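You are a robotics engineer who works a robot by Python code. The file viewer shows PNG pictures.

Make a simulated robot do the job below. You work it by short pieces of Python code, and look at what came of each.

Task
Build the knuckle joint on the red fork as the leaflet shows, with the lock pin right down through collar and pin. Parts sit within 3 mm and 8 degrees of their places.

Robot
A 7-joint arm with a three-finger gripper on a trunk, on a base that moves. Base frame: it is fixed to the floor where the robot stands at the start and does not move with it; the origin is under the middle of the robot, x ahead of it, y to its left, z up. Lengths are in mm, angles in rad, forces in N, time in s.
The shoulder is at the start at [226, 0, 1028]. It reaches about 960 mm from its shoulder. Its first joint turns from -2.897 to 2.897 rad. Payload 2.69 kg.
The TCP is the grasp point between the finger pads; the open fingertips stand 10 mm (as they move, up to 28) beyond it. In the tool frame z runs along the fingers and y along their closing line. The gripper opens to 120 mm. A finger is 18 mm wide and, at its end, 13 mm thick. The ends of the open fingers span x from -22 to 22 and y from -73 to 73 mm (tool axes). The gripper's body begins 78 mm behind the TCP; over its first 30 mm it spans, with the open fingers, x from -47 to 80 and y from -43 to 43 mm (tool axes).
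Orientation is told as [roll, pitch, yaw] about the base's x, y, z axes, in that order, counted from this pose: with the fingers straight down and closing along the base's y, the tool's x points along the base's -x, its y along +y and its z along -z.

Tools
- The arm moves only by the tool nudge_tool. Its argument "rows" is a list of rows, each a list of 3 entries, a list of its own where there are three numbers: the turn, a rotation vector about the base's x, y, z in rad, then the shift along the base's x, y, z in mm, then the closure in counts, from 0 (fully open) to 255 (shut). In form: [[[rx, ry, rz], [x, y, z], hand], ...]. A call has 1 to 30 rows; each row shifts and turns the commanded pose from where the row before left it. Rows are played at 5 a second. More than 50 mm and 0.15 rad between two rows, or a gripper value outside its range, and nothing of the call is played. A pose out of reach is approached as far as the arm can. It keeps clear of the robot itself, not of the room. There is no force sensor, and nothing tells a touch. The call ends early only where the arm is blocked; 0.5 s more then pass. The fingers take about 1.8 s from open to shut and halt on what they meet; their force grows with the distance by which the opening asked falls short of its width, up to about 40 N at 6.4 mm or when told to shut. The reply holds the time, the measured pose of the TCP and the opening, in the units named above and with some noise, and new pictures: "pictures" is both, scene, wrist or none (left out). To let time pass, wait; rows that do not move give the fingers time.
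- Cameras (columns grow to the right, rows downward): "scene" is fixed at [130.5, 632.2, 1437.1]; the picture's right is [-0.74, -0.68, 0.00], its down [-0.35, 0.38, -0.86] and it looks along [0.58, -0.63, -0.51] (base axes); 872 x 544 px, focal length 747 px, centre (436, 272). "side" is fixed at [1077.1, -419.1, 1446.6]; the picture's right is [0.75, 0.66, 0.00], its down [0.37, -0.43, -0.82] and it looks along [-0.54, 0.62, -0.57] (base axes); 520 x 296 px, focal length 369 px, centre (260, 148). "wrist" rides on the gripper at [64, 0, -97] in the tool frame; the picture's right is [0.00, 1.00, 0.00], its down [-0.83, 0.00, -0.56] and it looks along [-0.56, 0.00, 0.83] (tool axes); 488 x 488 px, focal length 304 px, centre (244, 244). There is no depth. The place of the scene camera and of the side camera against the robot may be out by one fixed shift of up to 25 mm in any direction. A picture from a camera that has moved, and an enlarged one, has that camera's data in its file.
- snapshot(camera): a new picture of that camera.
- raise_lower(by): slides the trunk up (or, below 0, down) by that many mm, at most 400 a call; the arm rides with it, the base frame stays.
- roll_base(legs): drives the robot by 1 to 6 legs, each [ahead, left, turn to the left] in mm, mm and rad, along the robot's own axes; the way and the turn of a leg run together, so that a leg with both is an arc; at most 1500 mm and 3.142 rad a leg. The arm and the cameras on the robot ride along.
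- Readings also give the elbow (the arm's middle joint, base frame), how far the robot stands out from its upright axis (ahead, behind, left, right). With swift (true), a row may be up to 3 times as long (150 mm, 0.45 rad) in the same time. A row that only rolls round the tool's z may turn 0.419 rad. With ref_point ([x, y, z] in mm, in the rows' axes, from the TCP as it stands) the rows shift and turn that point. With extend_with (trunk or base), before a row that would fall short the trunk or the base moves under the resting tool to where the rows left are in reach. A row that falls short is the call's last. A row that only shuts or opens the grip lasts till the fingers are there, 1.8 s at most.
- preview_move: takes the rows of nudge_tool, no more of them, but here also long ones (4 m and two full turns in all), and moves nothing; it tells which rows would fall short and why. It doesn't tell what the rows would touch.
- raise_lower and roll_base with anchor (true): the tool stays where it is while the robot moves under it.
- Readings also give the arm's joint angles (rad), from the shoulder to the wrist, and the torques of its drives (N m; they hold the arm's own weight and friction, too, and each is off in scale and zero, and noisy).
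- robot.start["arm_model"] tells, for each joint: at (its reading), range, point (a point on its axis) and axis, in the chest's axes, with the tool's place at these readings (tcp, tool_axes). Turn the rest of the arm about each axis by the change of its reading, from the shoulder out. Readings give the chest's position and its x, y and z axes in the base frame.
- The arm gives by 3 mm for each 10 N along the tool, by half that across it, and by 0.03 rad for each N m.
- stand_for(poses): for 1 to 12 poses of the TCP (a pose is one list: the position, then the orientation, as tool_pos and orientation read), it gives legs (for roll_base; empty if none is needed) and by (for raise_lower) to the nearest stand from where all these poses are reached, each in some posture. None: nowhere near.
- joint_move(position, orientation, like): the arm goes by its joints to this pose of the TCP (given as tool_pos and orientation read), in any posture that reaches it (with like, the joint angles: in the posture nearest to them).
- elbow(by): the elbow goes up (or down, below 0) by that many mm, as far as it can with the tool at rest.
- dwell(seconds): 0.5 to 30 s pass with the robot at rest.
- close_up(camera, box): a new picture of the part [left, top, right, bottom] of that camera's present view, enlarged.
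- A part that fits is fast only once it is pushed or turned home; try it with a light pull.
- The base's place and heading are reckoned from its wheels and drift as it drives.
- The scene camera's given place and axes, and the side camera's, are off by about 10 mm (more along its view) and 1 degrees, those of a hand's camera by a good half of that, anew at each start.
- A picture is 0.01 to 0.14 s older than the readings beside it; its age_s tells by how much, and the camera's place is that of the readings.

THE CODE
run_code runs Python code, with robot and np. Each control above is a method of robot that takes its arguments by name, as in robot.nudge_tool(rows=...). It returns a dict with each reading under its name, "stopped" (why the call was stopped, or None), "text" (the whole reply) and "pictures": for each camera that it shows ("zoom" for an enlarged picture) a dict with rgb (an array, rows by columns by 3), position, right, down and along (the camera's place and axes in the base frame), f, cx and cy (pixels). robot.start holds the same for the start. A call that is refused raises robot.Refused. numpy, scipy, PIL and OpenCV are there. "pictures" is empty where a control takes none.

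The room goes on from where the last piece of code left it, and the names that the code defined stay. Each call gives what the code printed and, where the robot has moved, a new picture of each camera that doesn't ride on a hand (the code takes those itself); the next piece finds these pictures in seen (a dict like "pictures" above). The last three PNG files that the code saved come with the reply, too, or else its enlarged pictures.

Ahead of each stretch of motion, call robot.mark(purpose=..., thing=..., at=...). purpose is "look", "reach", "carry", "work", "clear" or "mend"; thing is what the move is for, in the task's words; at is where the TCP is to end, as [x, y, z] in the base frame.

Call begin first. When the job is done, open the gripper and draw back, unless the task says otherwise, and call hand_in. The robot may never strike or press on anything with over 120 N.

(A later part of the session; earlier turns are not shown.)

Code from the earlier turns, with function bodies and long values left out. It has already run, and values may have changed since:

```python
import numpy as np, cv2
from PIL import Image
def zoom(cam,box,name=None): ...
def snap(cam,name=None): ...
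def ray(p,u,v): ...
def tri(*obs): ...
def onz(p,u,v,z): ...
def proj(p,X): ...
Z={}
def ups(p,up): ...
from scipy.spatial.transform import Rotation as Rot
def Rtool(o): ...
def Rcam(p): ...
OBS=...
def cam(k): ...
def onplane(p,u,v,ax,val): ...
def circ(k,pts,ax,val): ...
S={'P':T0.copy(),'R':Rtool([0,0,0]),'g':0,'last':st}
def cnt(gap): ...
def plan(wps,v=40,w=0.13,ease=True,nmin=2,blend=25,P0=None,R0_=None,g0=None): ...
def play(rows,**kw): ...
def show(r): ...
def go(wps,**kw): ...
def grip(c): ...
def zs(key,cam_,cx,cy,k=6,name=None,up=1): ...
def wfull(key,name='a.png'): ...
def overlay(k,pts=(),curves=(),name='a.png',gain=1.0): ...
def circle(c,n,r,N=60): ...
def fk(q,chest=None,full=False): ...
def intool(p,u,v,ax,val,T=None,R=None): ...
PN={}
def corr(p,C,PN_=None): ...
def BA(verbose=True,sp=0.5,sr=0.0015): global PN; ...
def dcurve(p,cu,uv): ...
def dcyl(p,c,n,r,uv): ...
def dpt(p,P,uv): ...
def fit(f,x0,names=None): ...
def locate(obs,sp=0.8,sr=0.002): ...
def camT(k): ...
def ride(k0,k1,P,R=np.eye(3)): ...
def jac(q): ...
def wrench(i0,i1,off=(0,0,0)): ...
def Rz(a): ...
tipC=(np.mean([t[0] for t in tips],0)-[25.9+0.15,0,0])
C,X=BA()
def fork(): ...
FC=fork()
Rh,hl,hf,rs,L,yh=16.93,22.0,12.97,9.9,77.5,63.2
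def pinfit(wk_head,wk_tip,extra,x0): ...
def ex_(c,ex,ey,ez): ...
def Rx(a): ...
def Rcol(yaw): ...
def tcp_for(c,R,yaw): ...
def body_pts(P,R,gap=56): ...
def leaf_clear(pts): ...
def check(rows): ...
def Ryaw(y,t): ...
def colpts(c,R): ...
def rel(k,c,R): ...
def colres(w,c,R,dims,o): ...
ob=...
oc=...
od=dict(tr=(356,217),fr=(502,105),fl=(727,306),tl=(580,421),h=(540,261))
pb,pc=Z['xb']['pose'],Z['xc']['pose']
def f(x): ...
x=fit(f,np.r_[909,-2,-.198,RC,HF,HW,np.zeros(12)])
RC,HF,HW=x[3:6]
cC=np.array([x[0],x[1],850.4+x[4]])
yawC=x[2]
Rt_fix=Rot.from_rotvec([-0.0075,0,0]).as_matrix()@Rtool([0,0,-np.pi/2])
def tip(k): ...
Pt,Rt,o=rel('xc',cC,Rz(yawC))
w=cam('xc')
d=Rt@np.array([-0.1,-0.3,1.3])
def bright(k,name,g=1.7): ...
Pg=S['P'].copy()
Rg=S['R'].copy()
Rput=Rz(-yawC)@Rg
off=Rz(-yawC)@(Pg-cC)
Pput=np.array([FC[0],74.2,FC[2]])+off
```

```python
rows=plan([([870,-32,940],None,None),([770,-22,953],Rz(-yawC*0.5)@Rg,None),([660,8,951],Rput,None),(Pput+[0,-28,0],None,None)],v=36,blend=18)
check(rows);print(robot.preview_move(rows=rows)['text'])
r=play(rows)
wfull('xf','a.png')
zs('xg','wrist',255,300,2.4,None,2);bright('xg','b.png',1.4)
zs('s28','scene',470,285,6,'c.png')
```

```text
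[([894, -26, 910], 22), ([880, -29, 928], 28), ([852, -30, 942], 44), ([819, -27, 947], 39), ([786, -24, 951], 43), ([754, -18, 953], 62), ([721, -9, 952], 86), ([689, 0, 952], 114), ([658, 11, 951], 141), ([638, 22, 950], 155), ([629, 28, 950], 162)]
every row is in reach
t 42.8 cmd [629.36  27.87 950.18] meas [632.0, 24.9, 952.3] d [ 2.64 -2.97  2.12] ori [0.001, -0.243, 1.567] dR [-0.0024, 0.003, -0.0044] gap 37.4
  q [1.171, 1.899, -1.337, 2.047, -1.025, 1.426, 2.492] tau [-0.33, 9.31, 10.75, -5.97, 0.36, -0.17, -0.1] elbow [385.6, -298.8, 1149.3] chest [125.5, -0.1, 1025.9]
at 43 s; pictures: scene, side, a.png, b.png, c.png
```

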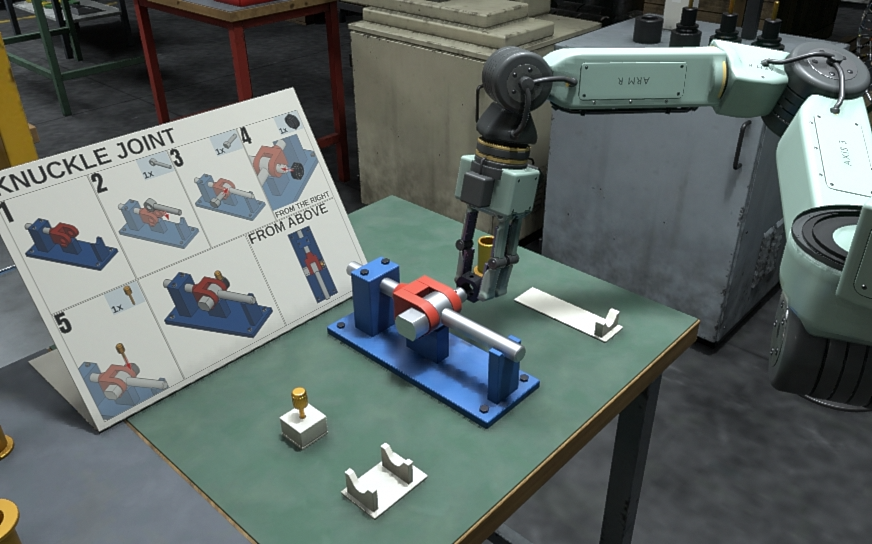

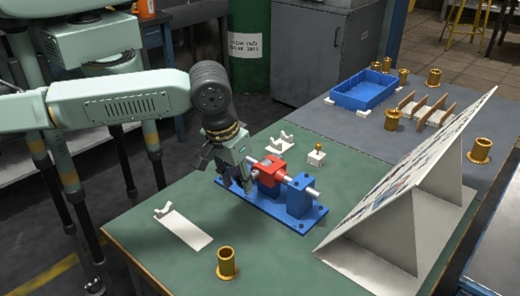

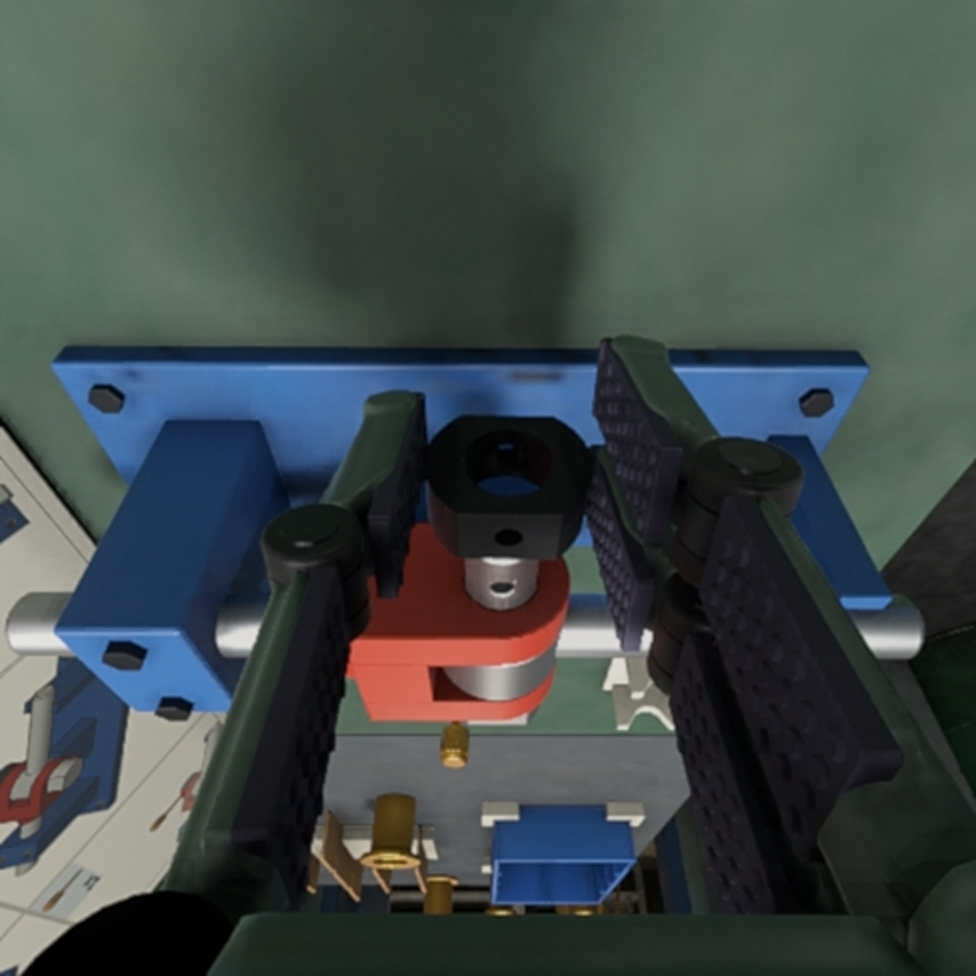

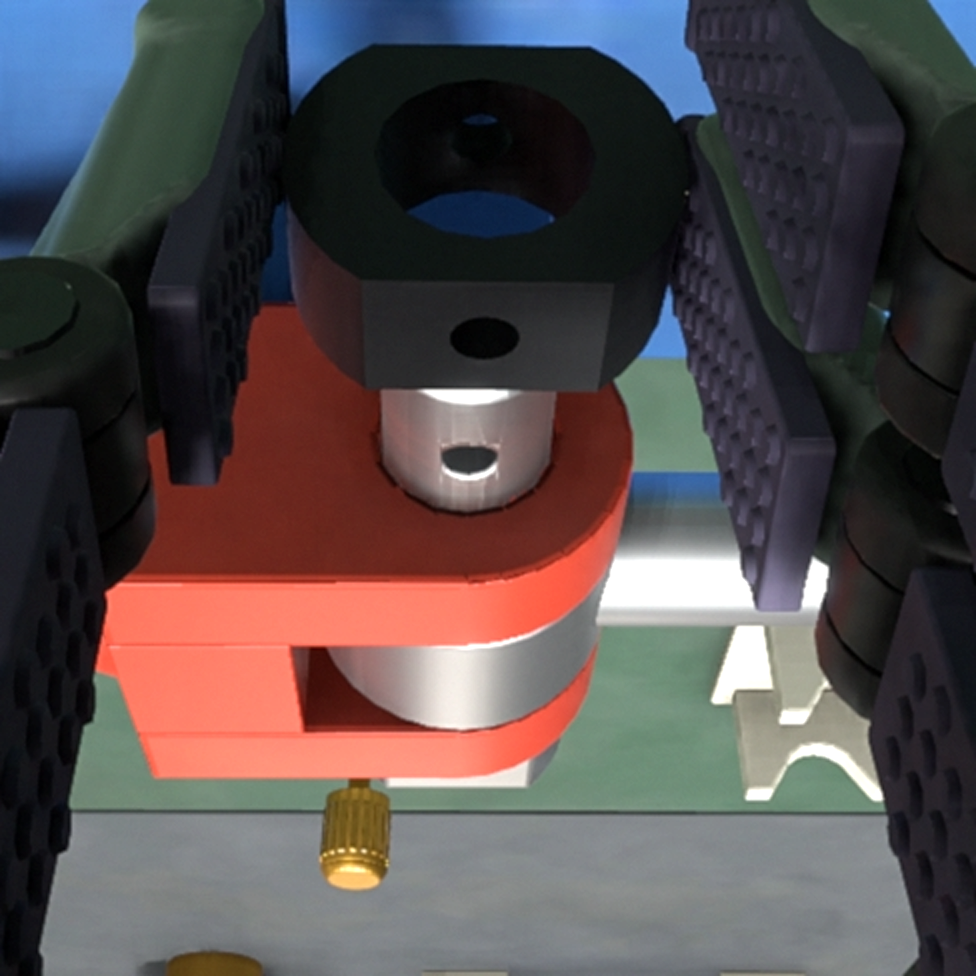

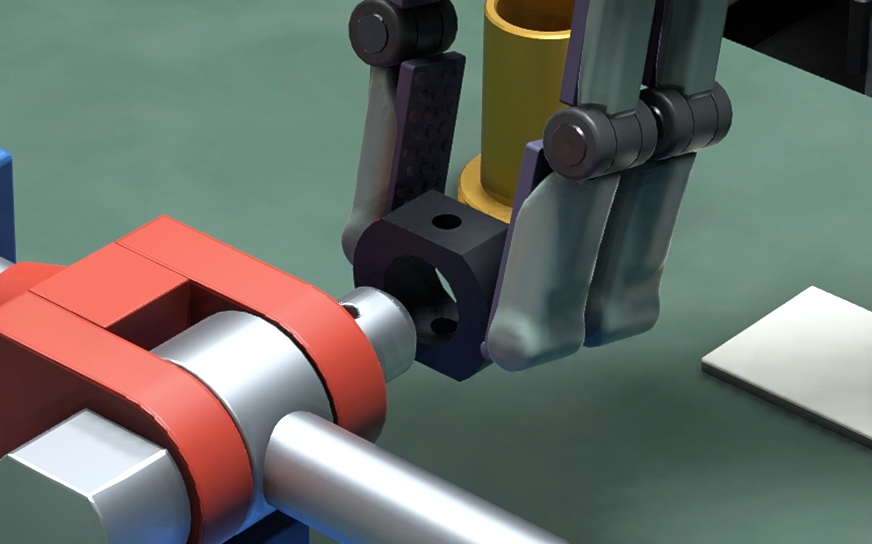

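```python
zs('xh','wrist',252,290,5,None,2);bright('xh','a.png',1.2)
zs('s29','scene',464,292,12,None);bright('s29','b.png',1.8)
zs('xi','wrist',60,260,2.4,'c.png',2)
```

```text
at 43 s; pictures: a.png, b.png, c.png
```

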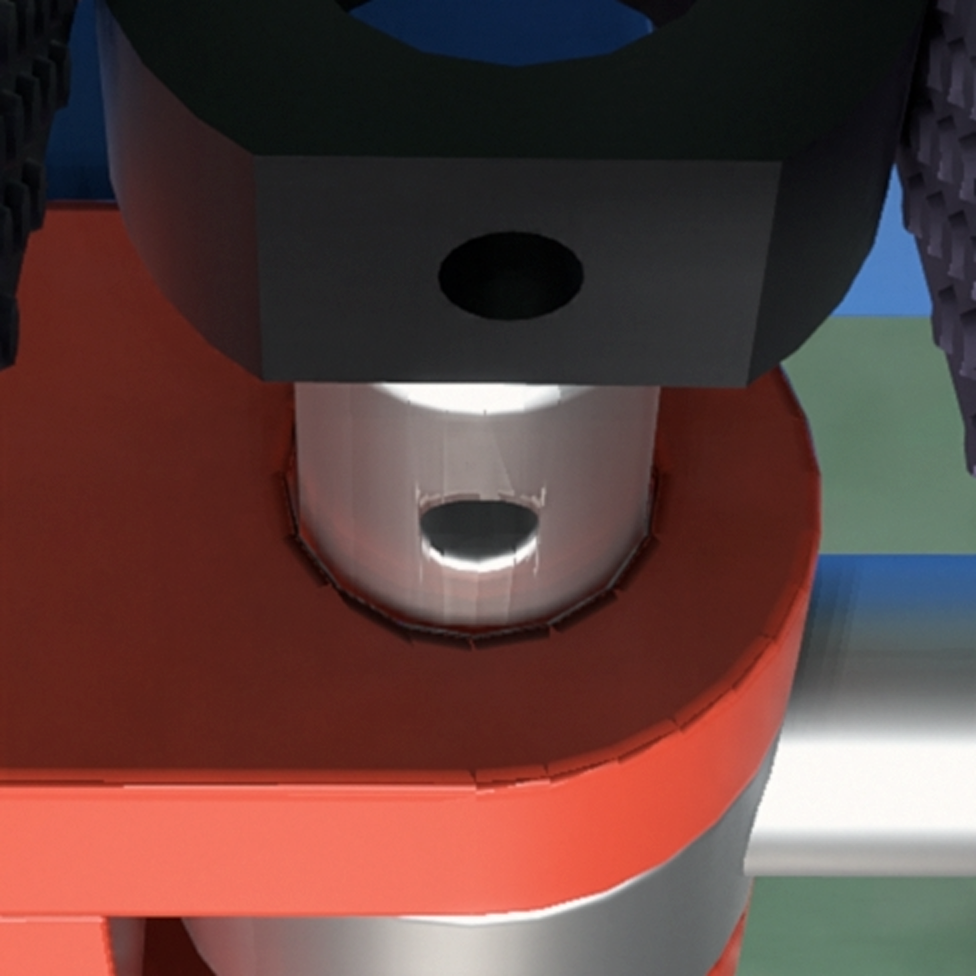

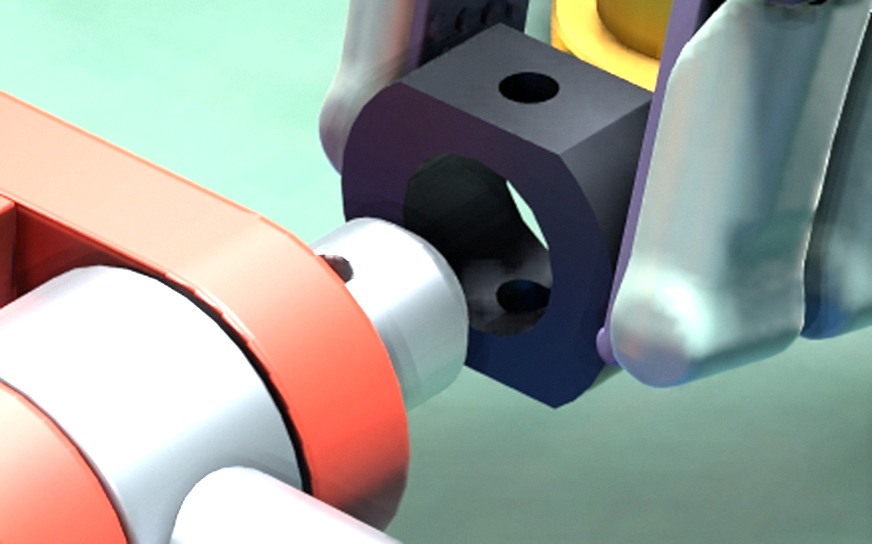

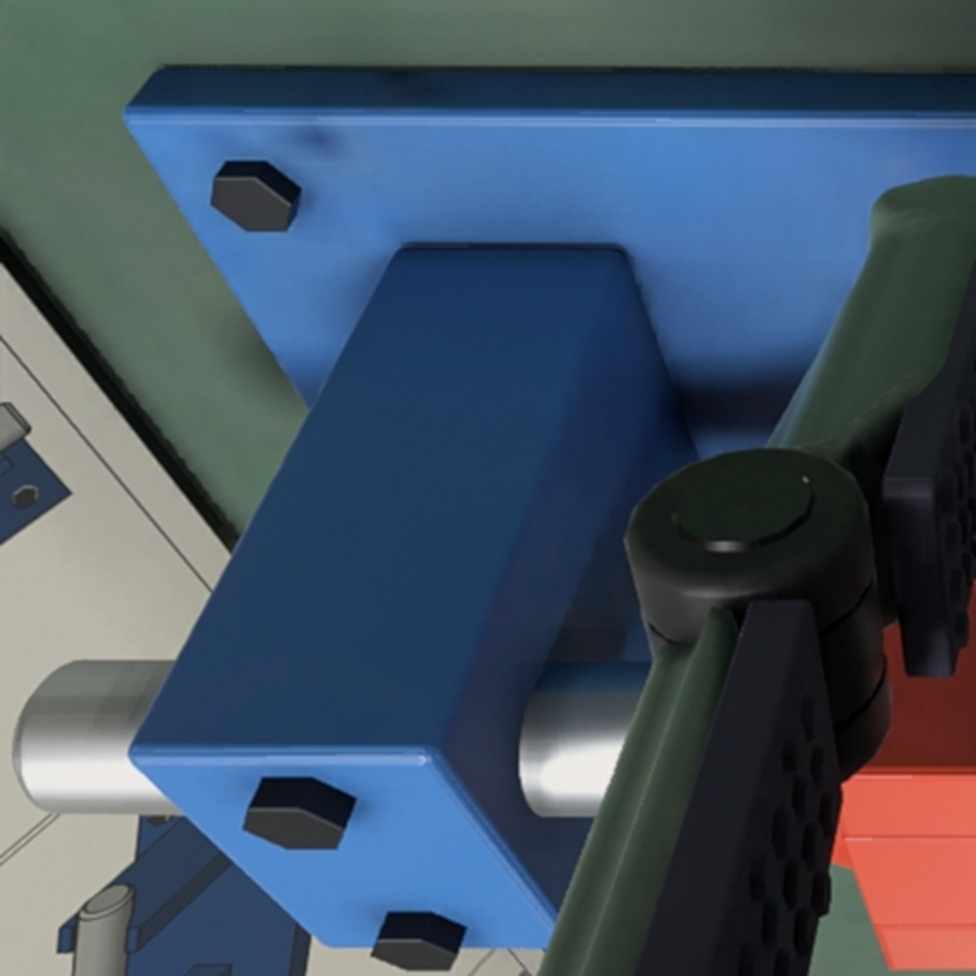

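```python
for n,o in {'B4':(252,203),'P4':(124,114),'B2':(296,828),'B1':(415,954)}.items(): OBS[n].append(('xi',)+o)
for n,o in {'B6':(817,405),'P2':(869,368),'V3':(891,598),'V4':(842,598)}.items(): OBS[n].append(('xf',)+o)
for n,o in {'F1':(154,777),'F3':(291,646),'F4':(303,732),'F8':(110,645),'F7':(141,733),'LK':(353,877)}.items(): OBS[n].append(('xg',)+o)
OBS['F2'].append(('s28',164,215));OBS['F3'].append(('s28',190,280))
keepPN=dict(PN);C,X=BA();PN={**keepPN,**PN}
FC=fork();print(FC,X['F1'],X['F2'],X['LK'])
og=dict(tl=(361,279),tr=(614,283),fl=(366,387),fr=(598,391),bl=(372,44),br=(592,47),h=(484,338))
oh=dict(tl=(254,155),tr=(783,162),fl=(264,380),fr=(747,387),h=(511,276))
def sres(s,c,R,o):
    ex,ey,ez=R.T;a=np.sqrt(RC**2-HF**2)
    P=dict(tl=c+a*ex-HW*ey+HF*ez,tr=c-a*ex-HW*ey+HF*ez,fl=c+a*ex+HW*ey+HF*ez,fr=c-a*ex+HW*ey+HF*ez,fbr=c-a*ex+HW*ey-HF*ez,h=c+HF*ez)
    return [dpt(s,P[n],o[n]) for n in o]
def f(x):
    c=x[:3];R=Rot.from_rotvec(x[3:6]).as_matrix()
    return colres(cam('xg'),c,R,(RC,HF,HW),og)+colres(cam('xh'),c,R,(RC,HF,HW),oh)+sres(cam('s29'),c,R,dict(fl=(401,81),tl=(501,22),fr=(561,154),fbr=(556,408),h=(529,87)))
xk=fit(f,[632,44,932,0,0,0])
def f(x):
    c=np.array([x[0],x[1],x[2]]);w=cam('xh');s=cam('s29');ey=np.array([0,1.,0]);r_=x[3]
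    return [dcyl(w,c,ey,r_,[(295,395),(298,490),(660,395),(652,490)]),dcyl(s,c,ey,r_,[(320,242),(350,222),(410,408),(450,383)]),dpt(w,c+[x[4],0,r_*.985],[479,533]),dcurve(w,circle(c+[0,x[5],0],ey,r_),[(400,402),(485,414),(570,399)]),dcurve(s,circle(c+[0,x[5],0],ey,r_),[(375,217),(420,240),(452,285),(467,345)])*.3]
xt=fit(f,[632,74,931,9.9,0,-12])
print('collar',xk,'pin hole',xt[:3],'diff',xt[:3]-xk[:3])
```

```text
cost 57.36370850064874 542
[[-5.875, 14.3334, -16.8097, -0.001, -0.0099, 0.0053], [8.3979, -7.9571, 16.8792, 0.0059, -0.004, 0.0013], [-5.6655, -3.5783, -1.0505, -0.0023, 0.0046, -0.0051]]
[ -6.19  16.81  -3.46  60.61   9.56 -37.11   8.84  12.62]
[(('B4', 'w5'), 1.8), (('BU', 'wf'), -3.1), (('fing', 'w5', -1, -1, 0), -2.1)]
pose 0 [ 0.07  0.11 -0.34] [0.0003, 0.001, 0.0005]
pose 1 [0.02 0.36 0.17] [-0.0005, -0.0, -0.0001]
pose 2 [-0.61 -0.07  0.14] [0.0001, -0.0004, -0.0003]
pose 3 [-0.3   0.34 -0.11] [-0.0002, -0.0008, -0.0009]
pose 9 [ 0.11 -0.21 -0.02] [0.0, -0.0001, 0.0011]
pose 10 [-0.97  0.33 -0.42] [-0.0004, -0.0006, -0.0002]
pose 13 [ 0.77 -0.28  0.31] [0.0003, 0.0005, -0.0001]
pose 24 [ 0.73 -0.87  0.22] [0.0003, 0.0007, -0.0002]
fit [632.389, 931.85, 10.837, 19.912]
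 res [[0.5, -0.2, 0.1, -0.3, -0.6, 0.4, 0.9, 0.7], [-0.1, 0.1, 0.3, 0.0, -0.2, 0.1, 0.0], [-0.5, -0.4, -0.2, 0.3, 0.5, -0.6, -0.8, -0.3], [-0.5, -0.2, -0.2, 0.0, -0.1, -0.2], [0.2, -0.2, -0.0, 0.1, 0.5], [-0.5, -0.4, 0.7, 0.3, -0.1, 0.0, 0.0, -0.7, -0.3], [0.0, 0.1, 0.4, 0.0]]
[632.39 110.41 931.85] [674.04 137.63 951.6 ] [674.21  83.19 951.5 ] [653.93 300.91 912.61]
fit [631.808, 42.749, 933.247, 0.005, 0.007, -0.003]
 res [[-0.0, 0.0], [0.2, -0.0], [-0.1, 0.1], [0.0, 0.0], [0.1, -0.1], [-0.0, -0.1], [0.1, -0.0], [-0.0, -0.0], [0.1, -0.1], [-0.1, 0.0], [0.1, -0.0], [0.0, -0.0], [-0.2, -0.1], [-0.2, 0.0], [-0.1, -0.1], [-0.0, 0.1], [0.0, -0.0]]
fit [632.25, 74.667, 931.576, 9.951, 0.123, -11.021]
 res [[0.2, 0.2, 0.0, 0.2], [-0.4, -0.2, -0.1, -0.1], [-0.0, 0.0], [-0.2, 0.0, 0.1], [0.1, 0.1, 0.0, 0.1]]
collar [631.81  42.75 933.25   0.01   0.01  -0.  ] pin hole [632.25  74.67 931.58] diff [ 0.44 31.92 -1.67]
at 43 s; pictures: none, as the robot has not moved
```

```python
robot.mark(purpose='work',thing='collar',at=list(S['P']+[0.5,32,-1.6]))
r=go([(S['P']+[0.5,9,-1.6],Rot.from_rotvec([-0.004,0,0.003]).as_matrix()@S['R'],None)],v=4)
zs('xj','wrist',255,300,2.4,None,2);bright('xj','a.png',1.4)
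zs('s30','scene',464,292,12,None);bright('s30','b.png',1.8)
```

```text
t 44.0 cmd [629.86  36.87 948.58] meas [630.9, 35.2, 949.0] d [ 1.04 -1.67  0.42] ori [0.003, -0.244, 1.574] dR [0.0025, 0.0049, 0.0] gap 37.4
  q [1.145, 1.904, -1.347, 2.049, -1.028, 1.412, 2.505] tau [-0.1, 9.1, 10.97, -5.47, 0.33, -0.18, -0.04] elbow [395.3, -292.9, 1151.0] chest [125.7, -0.2, 1025.9]
at 44 s; pictures: scene, side, a.png, b.png
```

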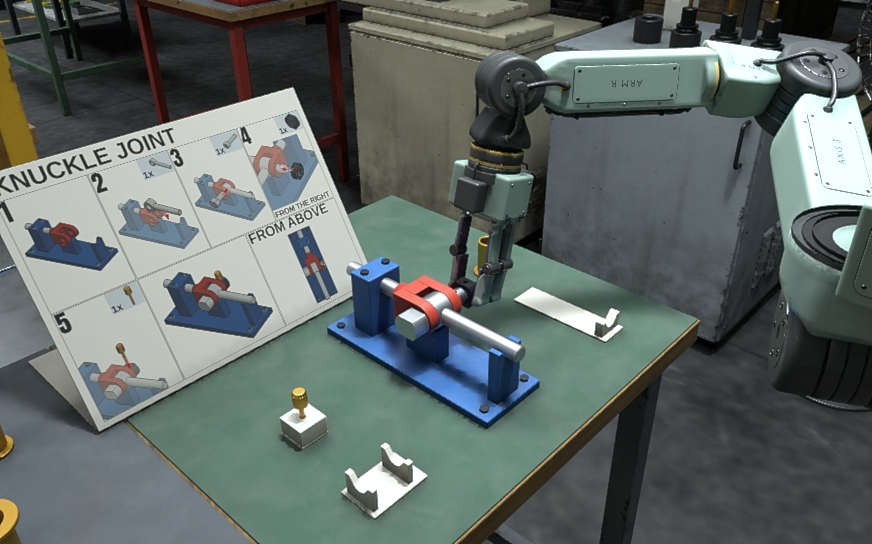

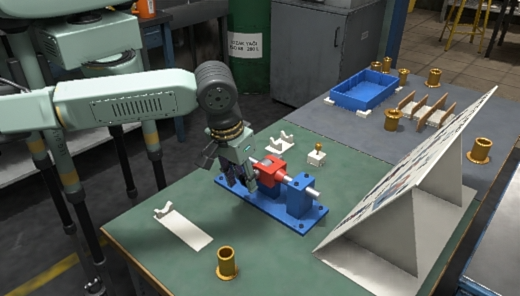

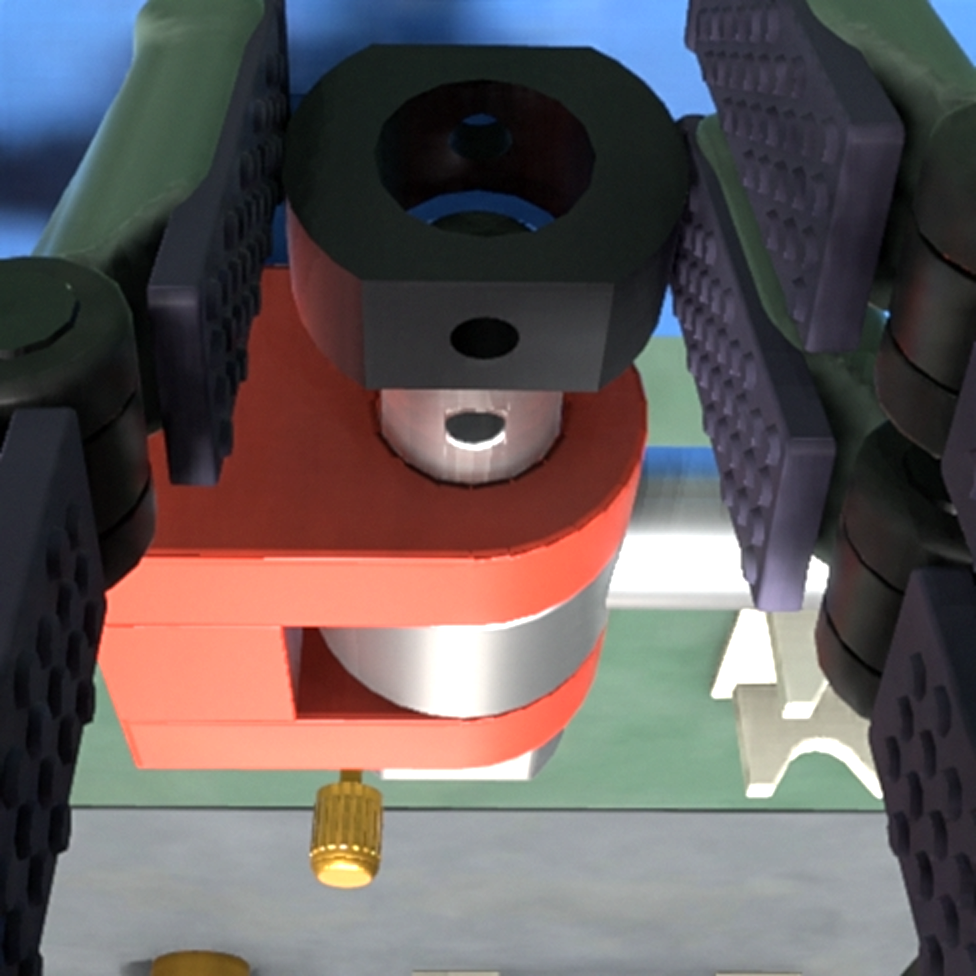

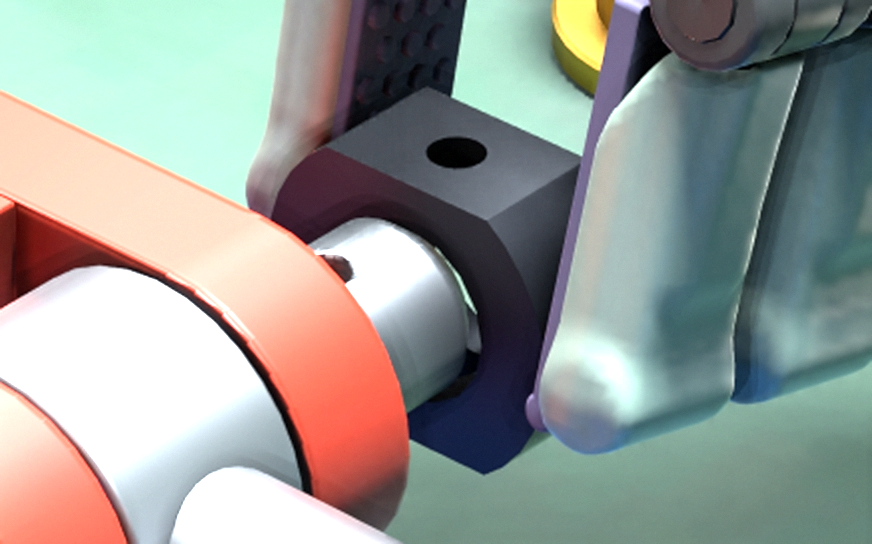

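```python
Rk=Rot.from_rotvec(xk[3:]).as_matrix()
PHf=xt[:3]+[xt[4],0,xt[3]*.985]
def colnow(wk,wobs,sk,sobs):
    pose=Z[wk]['pose']
    def f(x):
        PN[pose]=x;c,R=ride('xg',wk,xk[:3],Rk);w=cam(wk)
        return [dpt(w,X[n] if isinstance(n,str) else n,[u,v]) for n,u,v in wobs]+sres(cam(sk),c,R,sobs)+[x[:3]*.2/.8,x[3:]*.2/.002]
    PN[pose]=fit(f,np.zeros(6));c,R=ride('xg',wk,xk[:3],Rk)
    print('collar',c,np.round(Rot.from_matrix(R).as_rotvec(),4).tolist(),'to go',xt[:3]-c);return c,R
c,R=colnow('xj',[('F1',138,768),('F3',285,626),('F4',296,718),('F7',123,720),('LK',344,874),(PHf,475,429)],'s30',dict(fl=(327,146),tl=(428,87),fr=(486,220),fbr=(484,474),h=(457,152)))
```

```text
fit [1.089, 0.788, 0.466, -0.002, -0.0, 0.002]
 res [[0.2, -0.5], [-0.2, 0.1], [0.1, 0.1], [0.2, -0.1], [-0.1, 0.1], [0.1, 0.1], [-0.1, -0.1], [-0.1, -0.0], [0.2, -0.0], [0.0, 0.2], [0.0, 0.0], [0.3, 0.2, 0.1], [-0.2, -0.0, 0.2]]
collar [632.31  53.62 930.01] [0.0079, 0.0059, 0.0052] to go [-0.06 21.05  1.56]
at 44 s; pictures: none, as the robot has not moved
```

```python
r=go([(S['P']+[0,0.4,1.5],Rot.from_rotvec([-0.003,0,-0.002]).as_matrix()@S['R'],None)],nmin=2)
zs('xk','wrist',255,300,2.4,None,2);bright('xk','a.png',1.4)
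zs('s31','scene',464,292,12,None);bright('s31','b.png',1.8)
```

```text
t 44.8 cmd [629.86  37.27 950.08] meas [631.3, 36.6, 950.3] d [ 1.44 -0.67  0.22] ori [-0.003, -0.238, 1.576] dR [-0.0004, -0.0009, 0.0026] gap 37.4
  q [1.145, 1.909, -1.342, 2.053, -1.03, 1.412, 2.51] tau [0.0, 9.63, 10.96, -5.83, 0.4, -0.15, -0.11] elbow [396.1, -293.7, 1154.4] chest [125.7, -0.2, 1025.9]
at 45 s; pictures: scene, side, a.png, b.png
```

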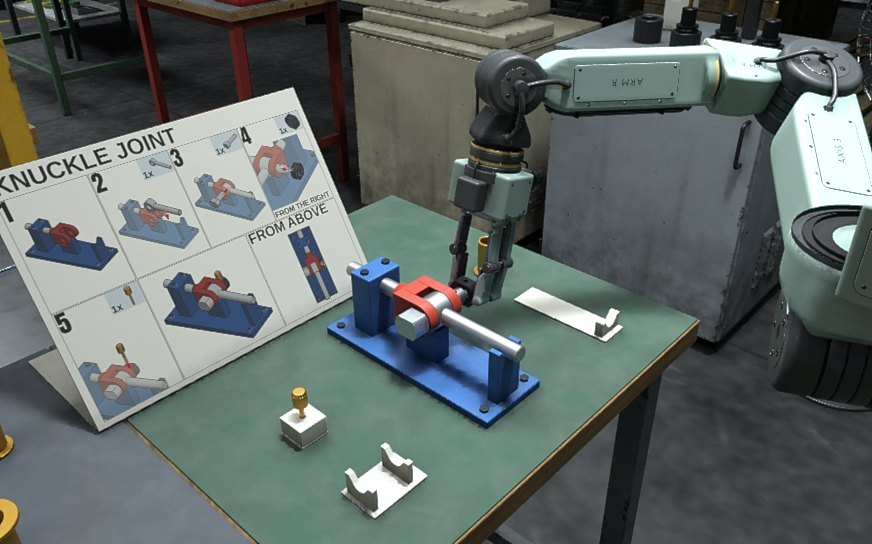

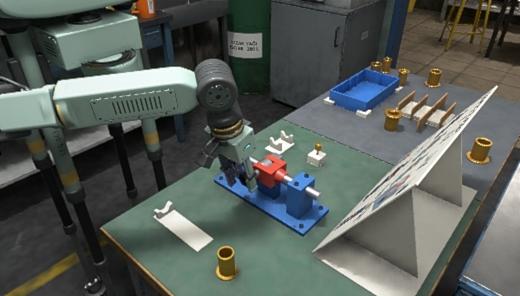

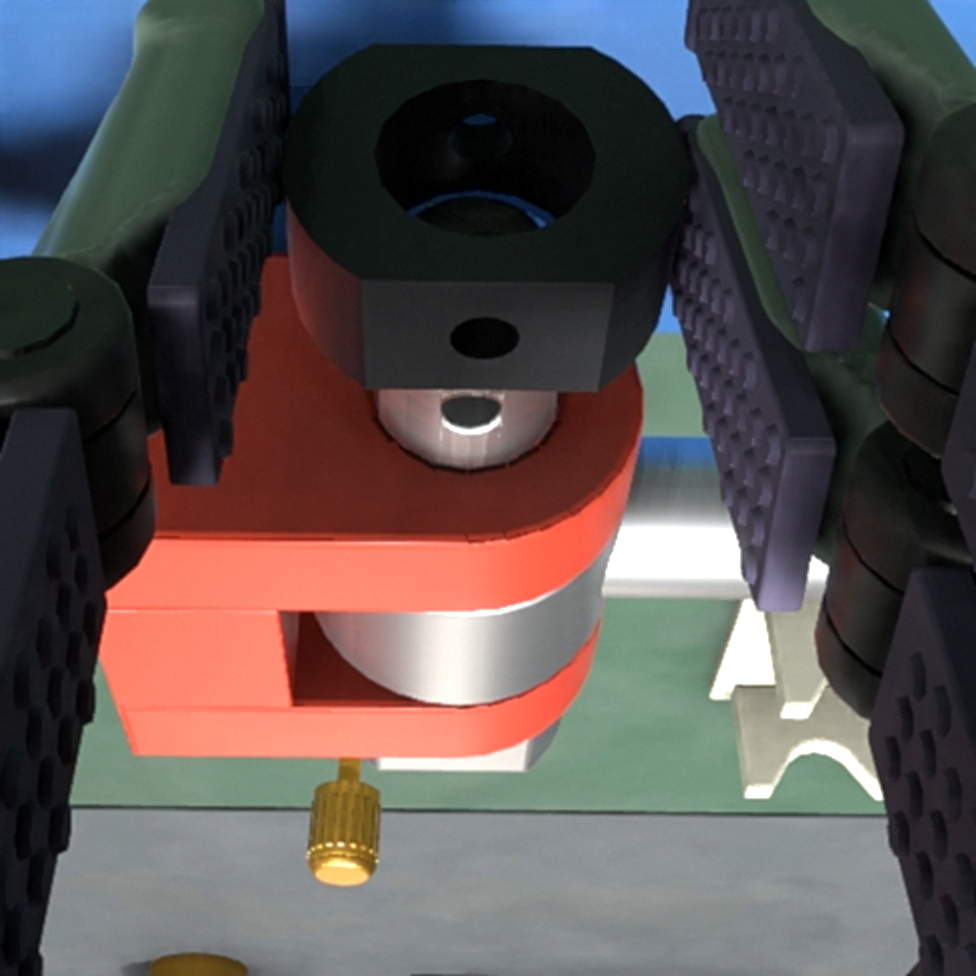

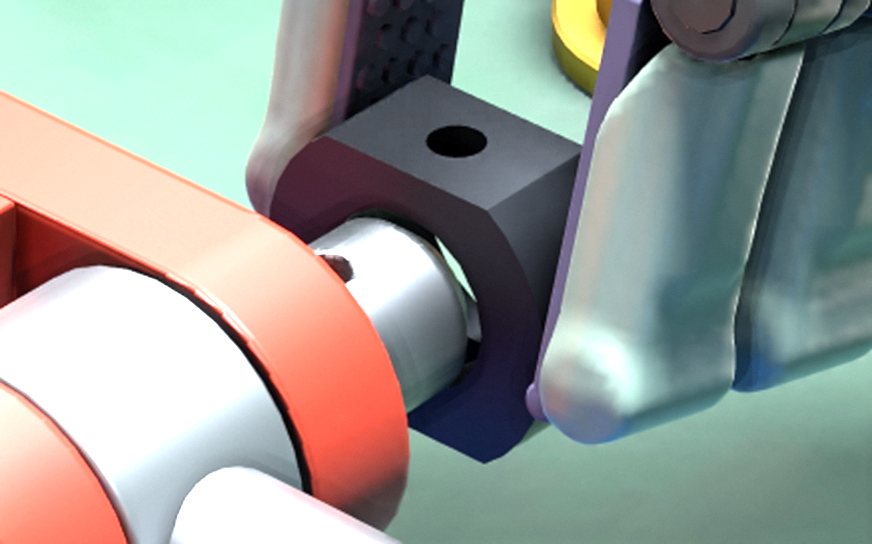

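```python
c,R=colnow('xk',[('F1',134,754),('F3',279,611),('F4',292,706),('F7',119,707),('LK',342,872),(PHf,471,413)],'s31',dict(fl=(326,135),tl=(428,75),fr=(486,209),fbr=(484,463),h=(457,141)))
```

```text
fit [0.859, -0.11, 0.264, -0.003, 0.001, 0.001]
 res [[0.3, -0.2], [0.0, -0.0], [0.1, -0.1], [0.2, -0.2], [-0.1, 0.3], [-0.0, 0.1], [0.0, -0.0], [-0.1, 0.0], [0.3, 0.1], [0.1, 0.2], [0.0, 0.1], [0.2, -0.0, 0.1], [-0.3, 0.1, 0.1]]
collar [631.86  54.11 931.8 ] [0.0013, 0.0023, 0.0055] to go [ 0.39 20.56 -0.22]
at 45 s; pictures: none, as the robot has not moved
```

```python
r=go([(S['P']+[0.35,1.2,0],None,None),(S['P']+[0.4,7,0],None,None)],v=2.5,blend=0)
zs('xl','wrist',255,300,2.4,None,2);bright('xl','a.png',1.4)
zs('s32','scene',464,292,12,None);bright('s32','b.png',1.8)
zs('s33','scene',440,310,6,'c.png')
```

```text
t 46.0 cmd [630.26  44.27 950.08] meas [631.7, 45.3, 949.6] d [ 1.44  1.03 -0.48] ori [-0.003, -0.237, 1.576] dR [-0.0014, -0.0009, 0.0026] gap 37.4
  q [1.127, 1.915, -1.347, 2.053, -1.03, 1.405, 2.525] tau [0.16, 9.66, 10.71, -5.45, 0.22, -0.24, -0.02] elbow [400.0, -290.1, 1154.9] chest [125.7, -0.2, 1025.9]
at 46 s; pictures: scene, side, a.png, b.png, c.png
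```

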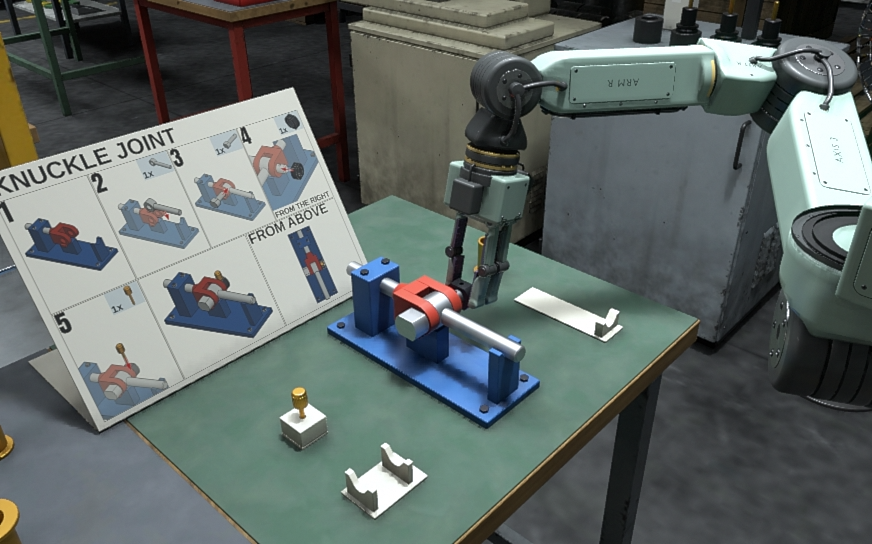

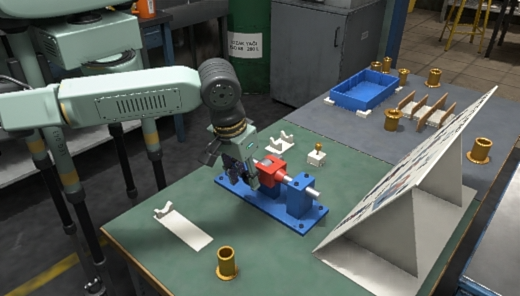

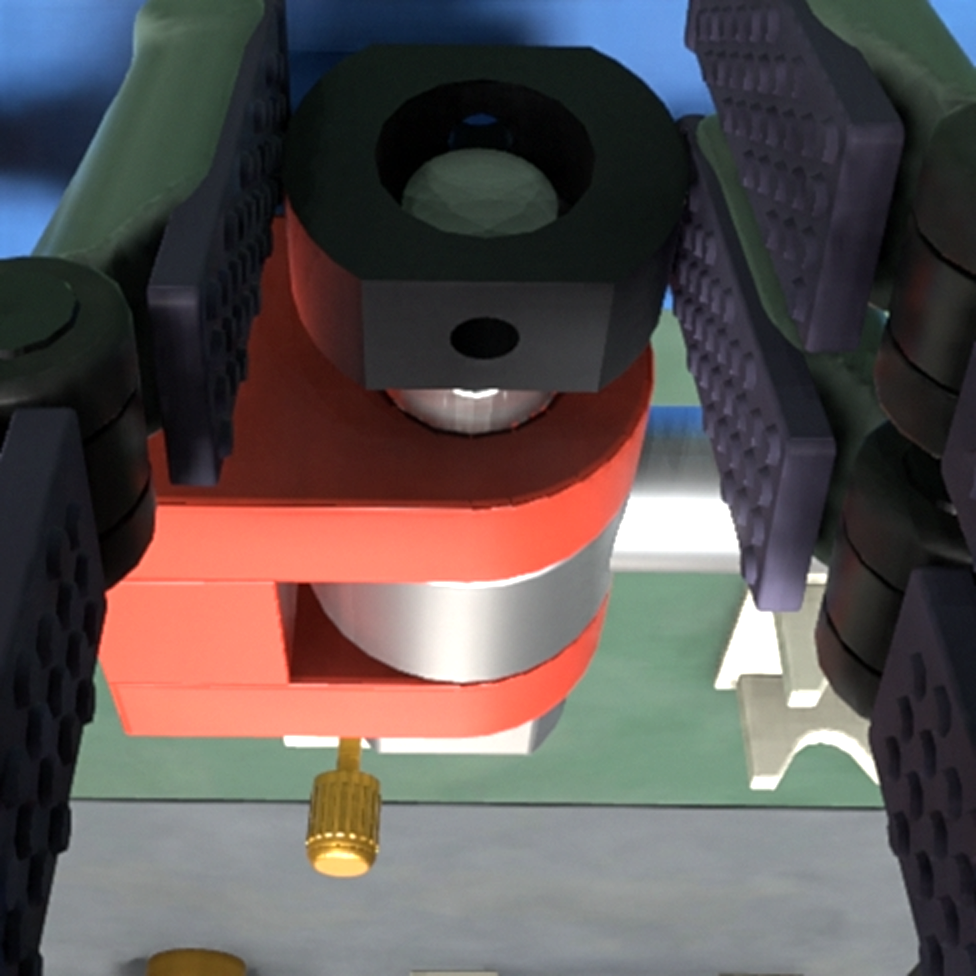

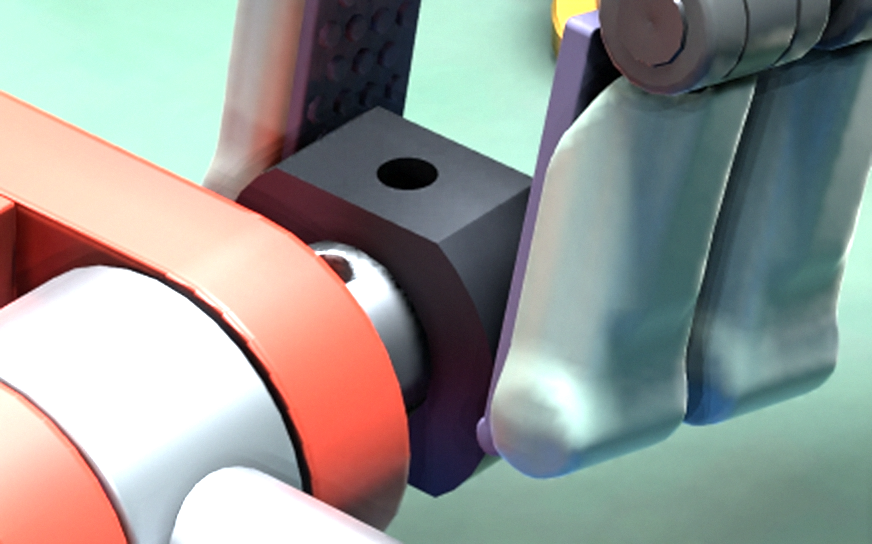

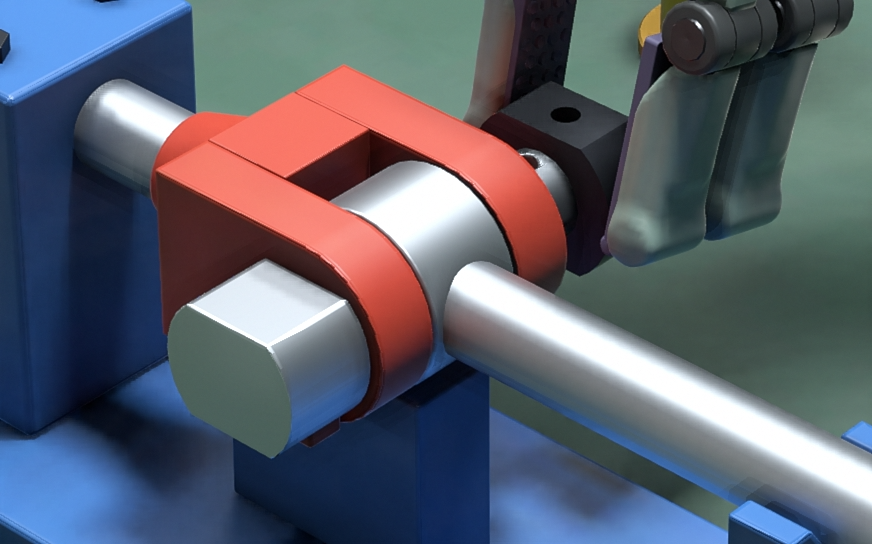

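```python
c,R=colnow('xl',[('F1',126,735),('F3',275,583),('F4',290,683),('F7',109,683),('LK',341,865)],'s32',dict(fl=(275,168),tl=(380,106),fr=(439,243),fbr=(436,497),h=(408,173)))
d=xt[:3]-c
r=go([(S['P']+[np.clip(d[0],-.4,.4),d[1]-0.5,np.clip(d[2]+0.1,-.4,.4)],None,None)],v=3.5)
print(wrench(-2,-1,(0,20,-20)))
zs('xm','wrist',255,300,2.4,None,2);bright('xm','a.png',1.4)
zs('s34','scene',455,298,12,None);bright('s34','b.png',1.8)
zs('s35','scene',440,310,6,'c.png')
```

```text
fit [-0.854, -0.336, 0.451, 0.001, 0.0, 0.0]
 res [[0.2, -0.3], [0.0, -0.1], [-0.1, -0.0], [0.3, -0.0], [-0.1, 0.1], [0.2, -0.1], [-0.1, 0.1], [0.1, 0.0], [0.1, 0.2], [0.1, 0.1], [-0.2, -0.1, 0.1], [0.1, 0.0, 0.0]]
collar [631.94  61.6  931.28] [0.0001, 0.0017, 0.0055] to go [ 0.31 13.07  0.3 ]
t 47.4 cmd [630.56  56.84 950.48] meas [631.9, 54.0, 950.7] d [ 1.34 -2.84  0.22] ori [-0.003, -0.23, 1.577] dR [-0.0084, -0.001, 0.0036] gap 37.4
  q [1.101, 1.927, -1.351, 2.054, -1.03, 1.395, 2.55] tau [-2.66, 9.26, 12.34, -4.53, 1.13, -0.87, 0.09] elbow [409.3, -283.5, 1158.4] chest [125.7, -0.6, 1025.8]
(array([-1.67,  4.24,  1.4 ]), array([-0.98, -0.13,  0.43,  0.01, -0.07,  0.1 ,  0.13]))
at 47 s; pictures: scene, side, a.png, b.png, c.png
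```

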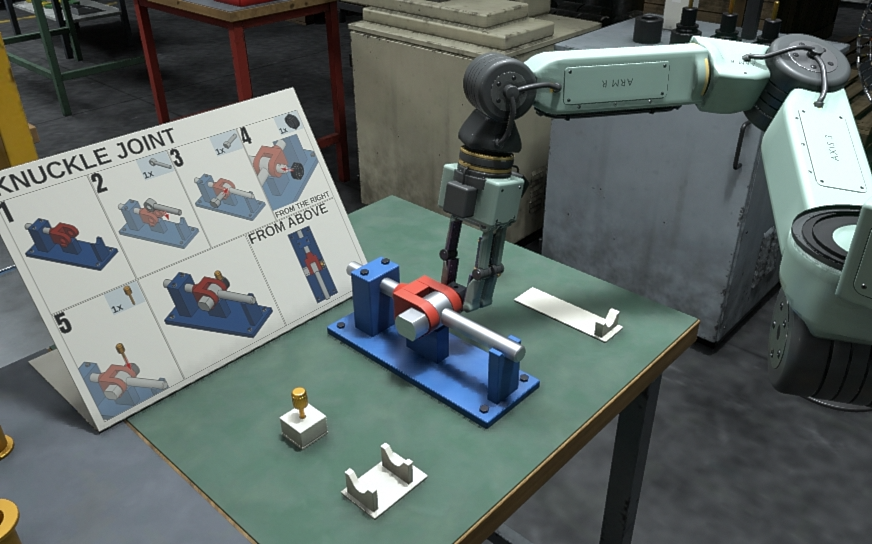

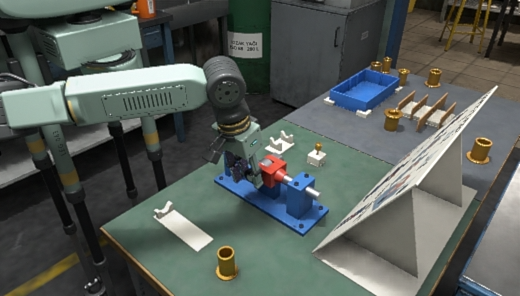

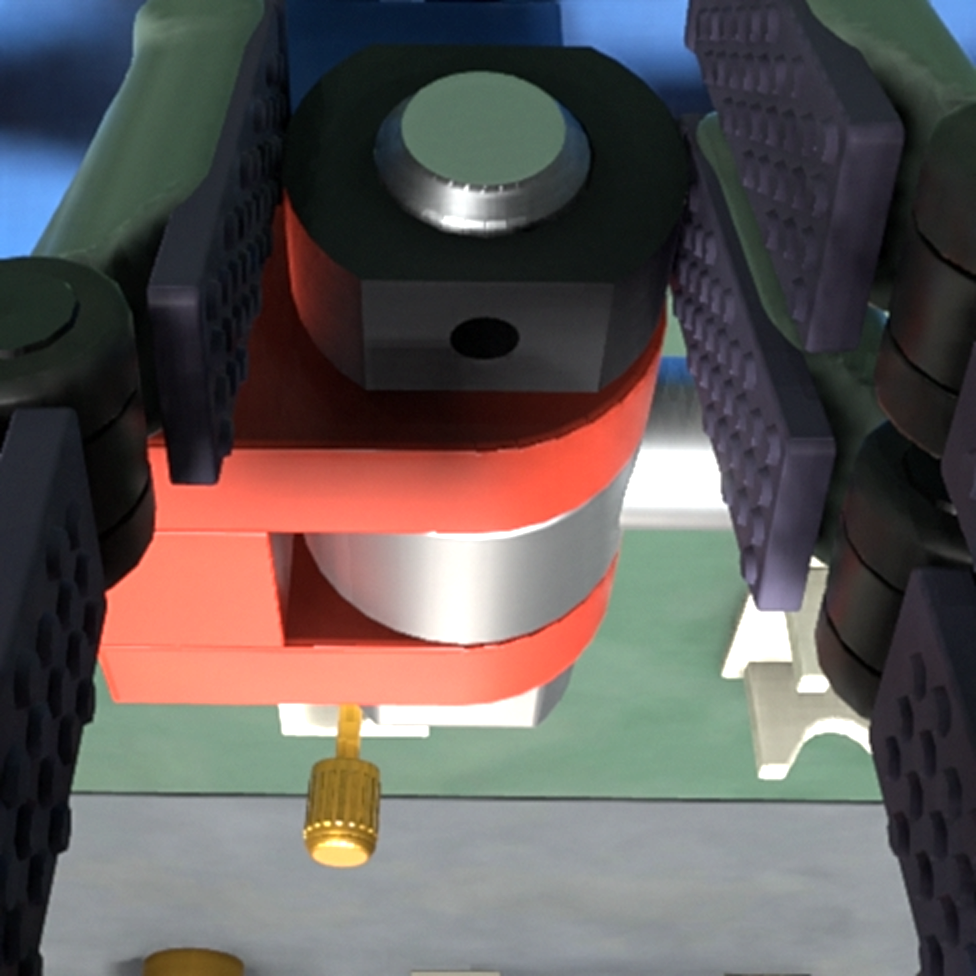

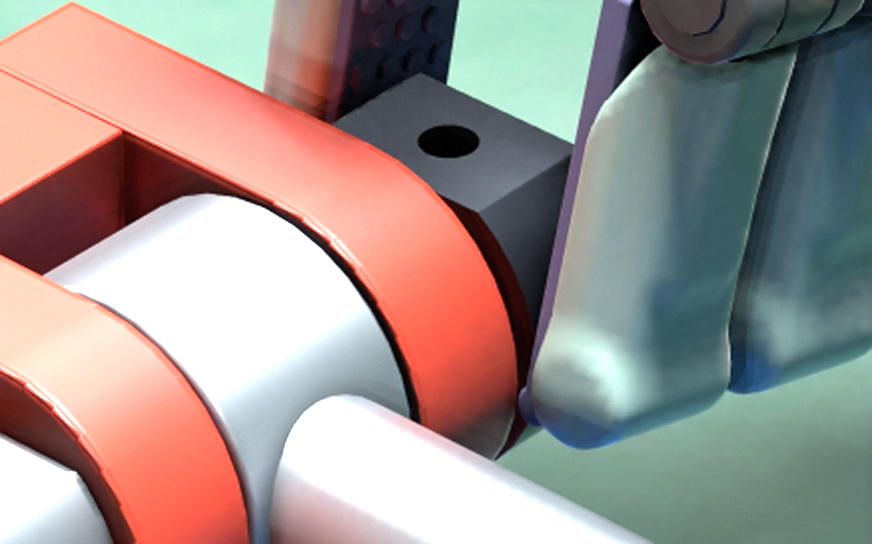

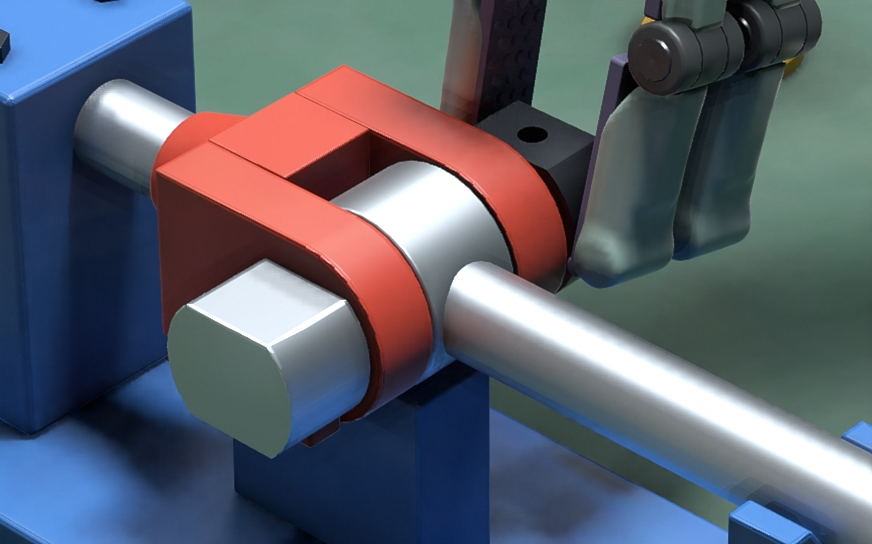

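```python
c,R=colnow('xm',[('F1',114,701),('F3',270,532),('F4',284,646),('LK',340,853)],'s34',dict(tl=(421,73),fr=(480,213),h=(448,141)))
w=cam('xm')
def f(x): return [dcurve(w,circle([x[0],x[1],xt[2]],[0,1,0],x[2]),[(401,125),(483,70),(567,130),(484,186),(425,88),(545,92),(425,168),(545,170)])]
x=fit(f,[632,60,7.5]);print('tip y',x[1],'-> hole',x[1]+L-yh)
print('collar outer face in tip frame',rel('xm',c,R)[2])
```

```text
fit [-0.348, -1.161, -0.64, -0.002, -0.001, 0.001]
 res [[0.3, -0.2], [-0.1, 0.1], [0.0, -0.2], [-0.1, 0.2], [-0.1, 0.1], [-0.0, -0.1], [0.2, 0.1], [-0.1, -0.3, -0.2], [-0.2, -0.1, 0.1]]
collar [631.93  71.91 931.3 ] [-0.0041, 0.0025, 0.0049] to go [0.32 2.75 0.28]
fit [632.238, 60.221, 7.627]
 res [[-0.0, -0.1, 0.0, 0.0, 0.1, 0.0, -0.0, -0.0]]
tip y 60.2213038224436 -> hole 74.52130382244358
collar outer face in tip frame [-4.54  0.43 -5.51]
at 47 s; pictures: none, as the robot has not moved
```

```python
robot.mark(purpose='work',thing='collar',at=list(S['P']+[0,-2,1.5]))
r=play([[[0,0,0],[0.2,-1.8,0],cnt(30.5)],[[0,0,0],[0,0,0],cnt(43)],[[0,0,0],[0,-3.2,1.5],cnt(43)]])
zs('xn','wrist',255,300,2.4,None,2);bright('xn','a.png',1.4)
zs('s36','scene',455,298,12,None);bright('s36','b.png',1.8)
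```

```text
t 48.9 cmd [630.76  51.84 951.98] meas [631.1, 52.1, 954.4] d [0.34 0.26 2.42] ori [0.002, -0.237, 1.568] dR [-0.0014, 0.0039, -0.0042] gap 43.1
  q [1.108, 1.913, -1.34, 2.051, -1.03, 1.41, 2.555] tau [-0.49, 9.59, 10.8, -4.78, 0.19, -0.15, 0.01] elbow [405.6, -289.1, 1156.0] chest [125.6, -0.2, 1026.4]
at 49 s; pictures: scene, side, a.png, b.png
```

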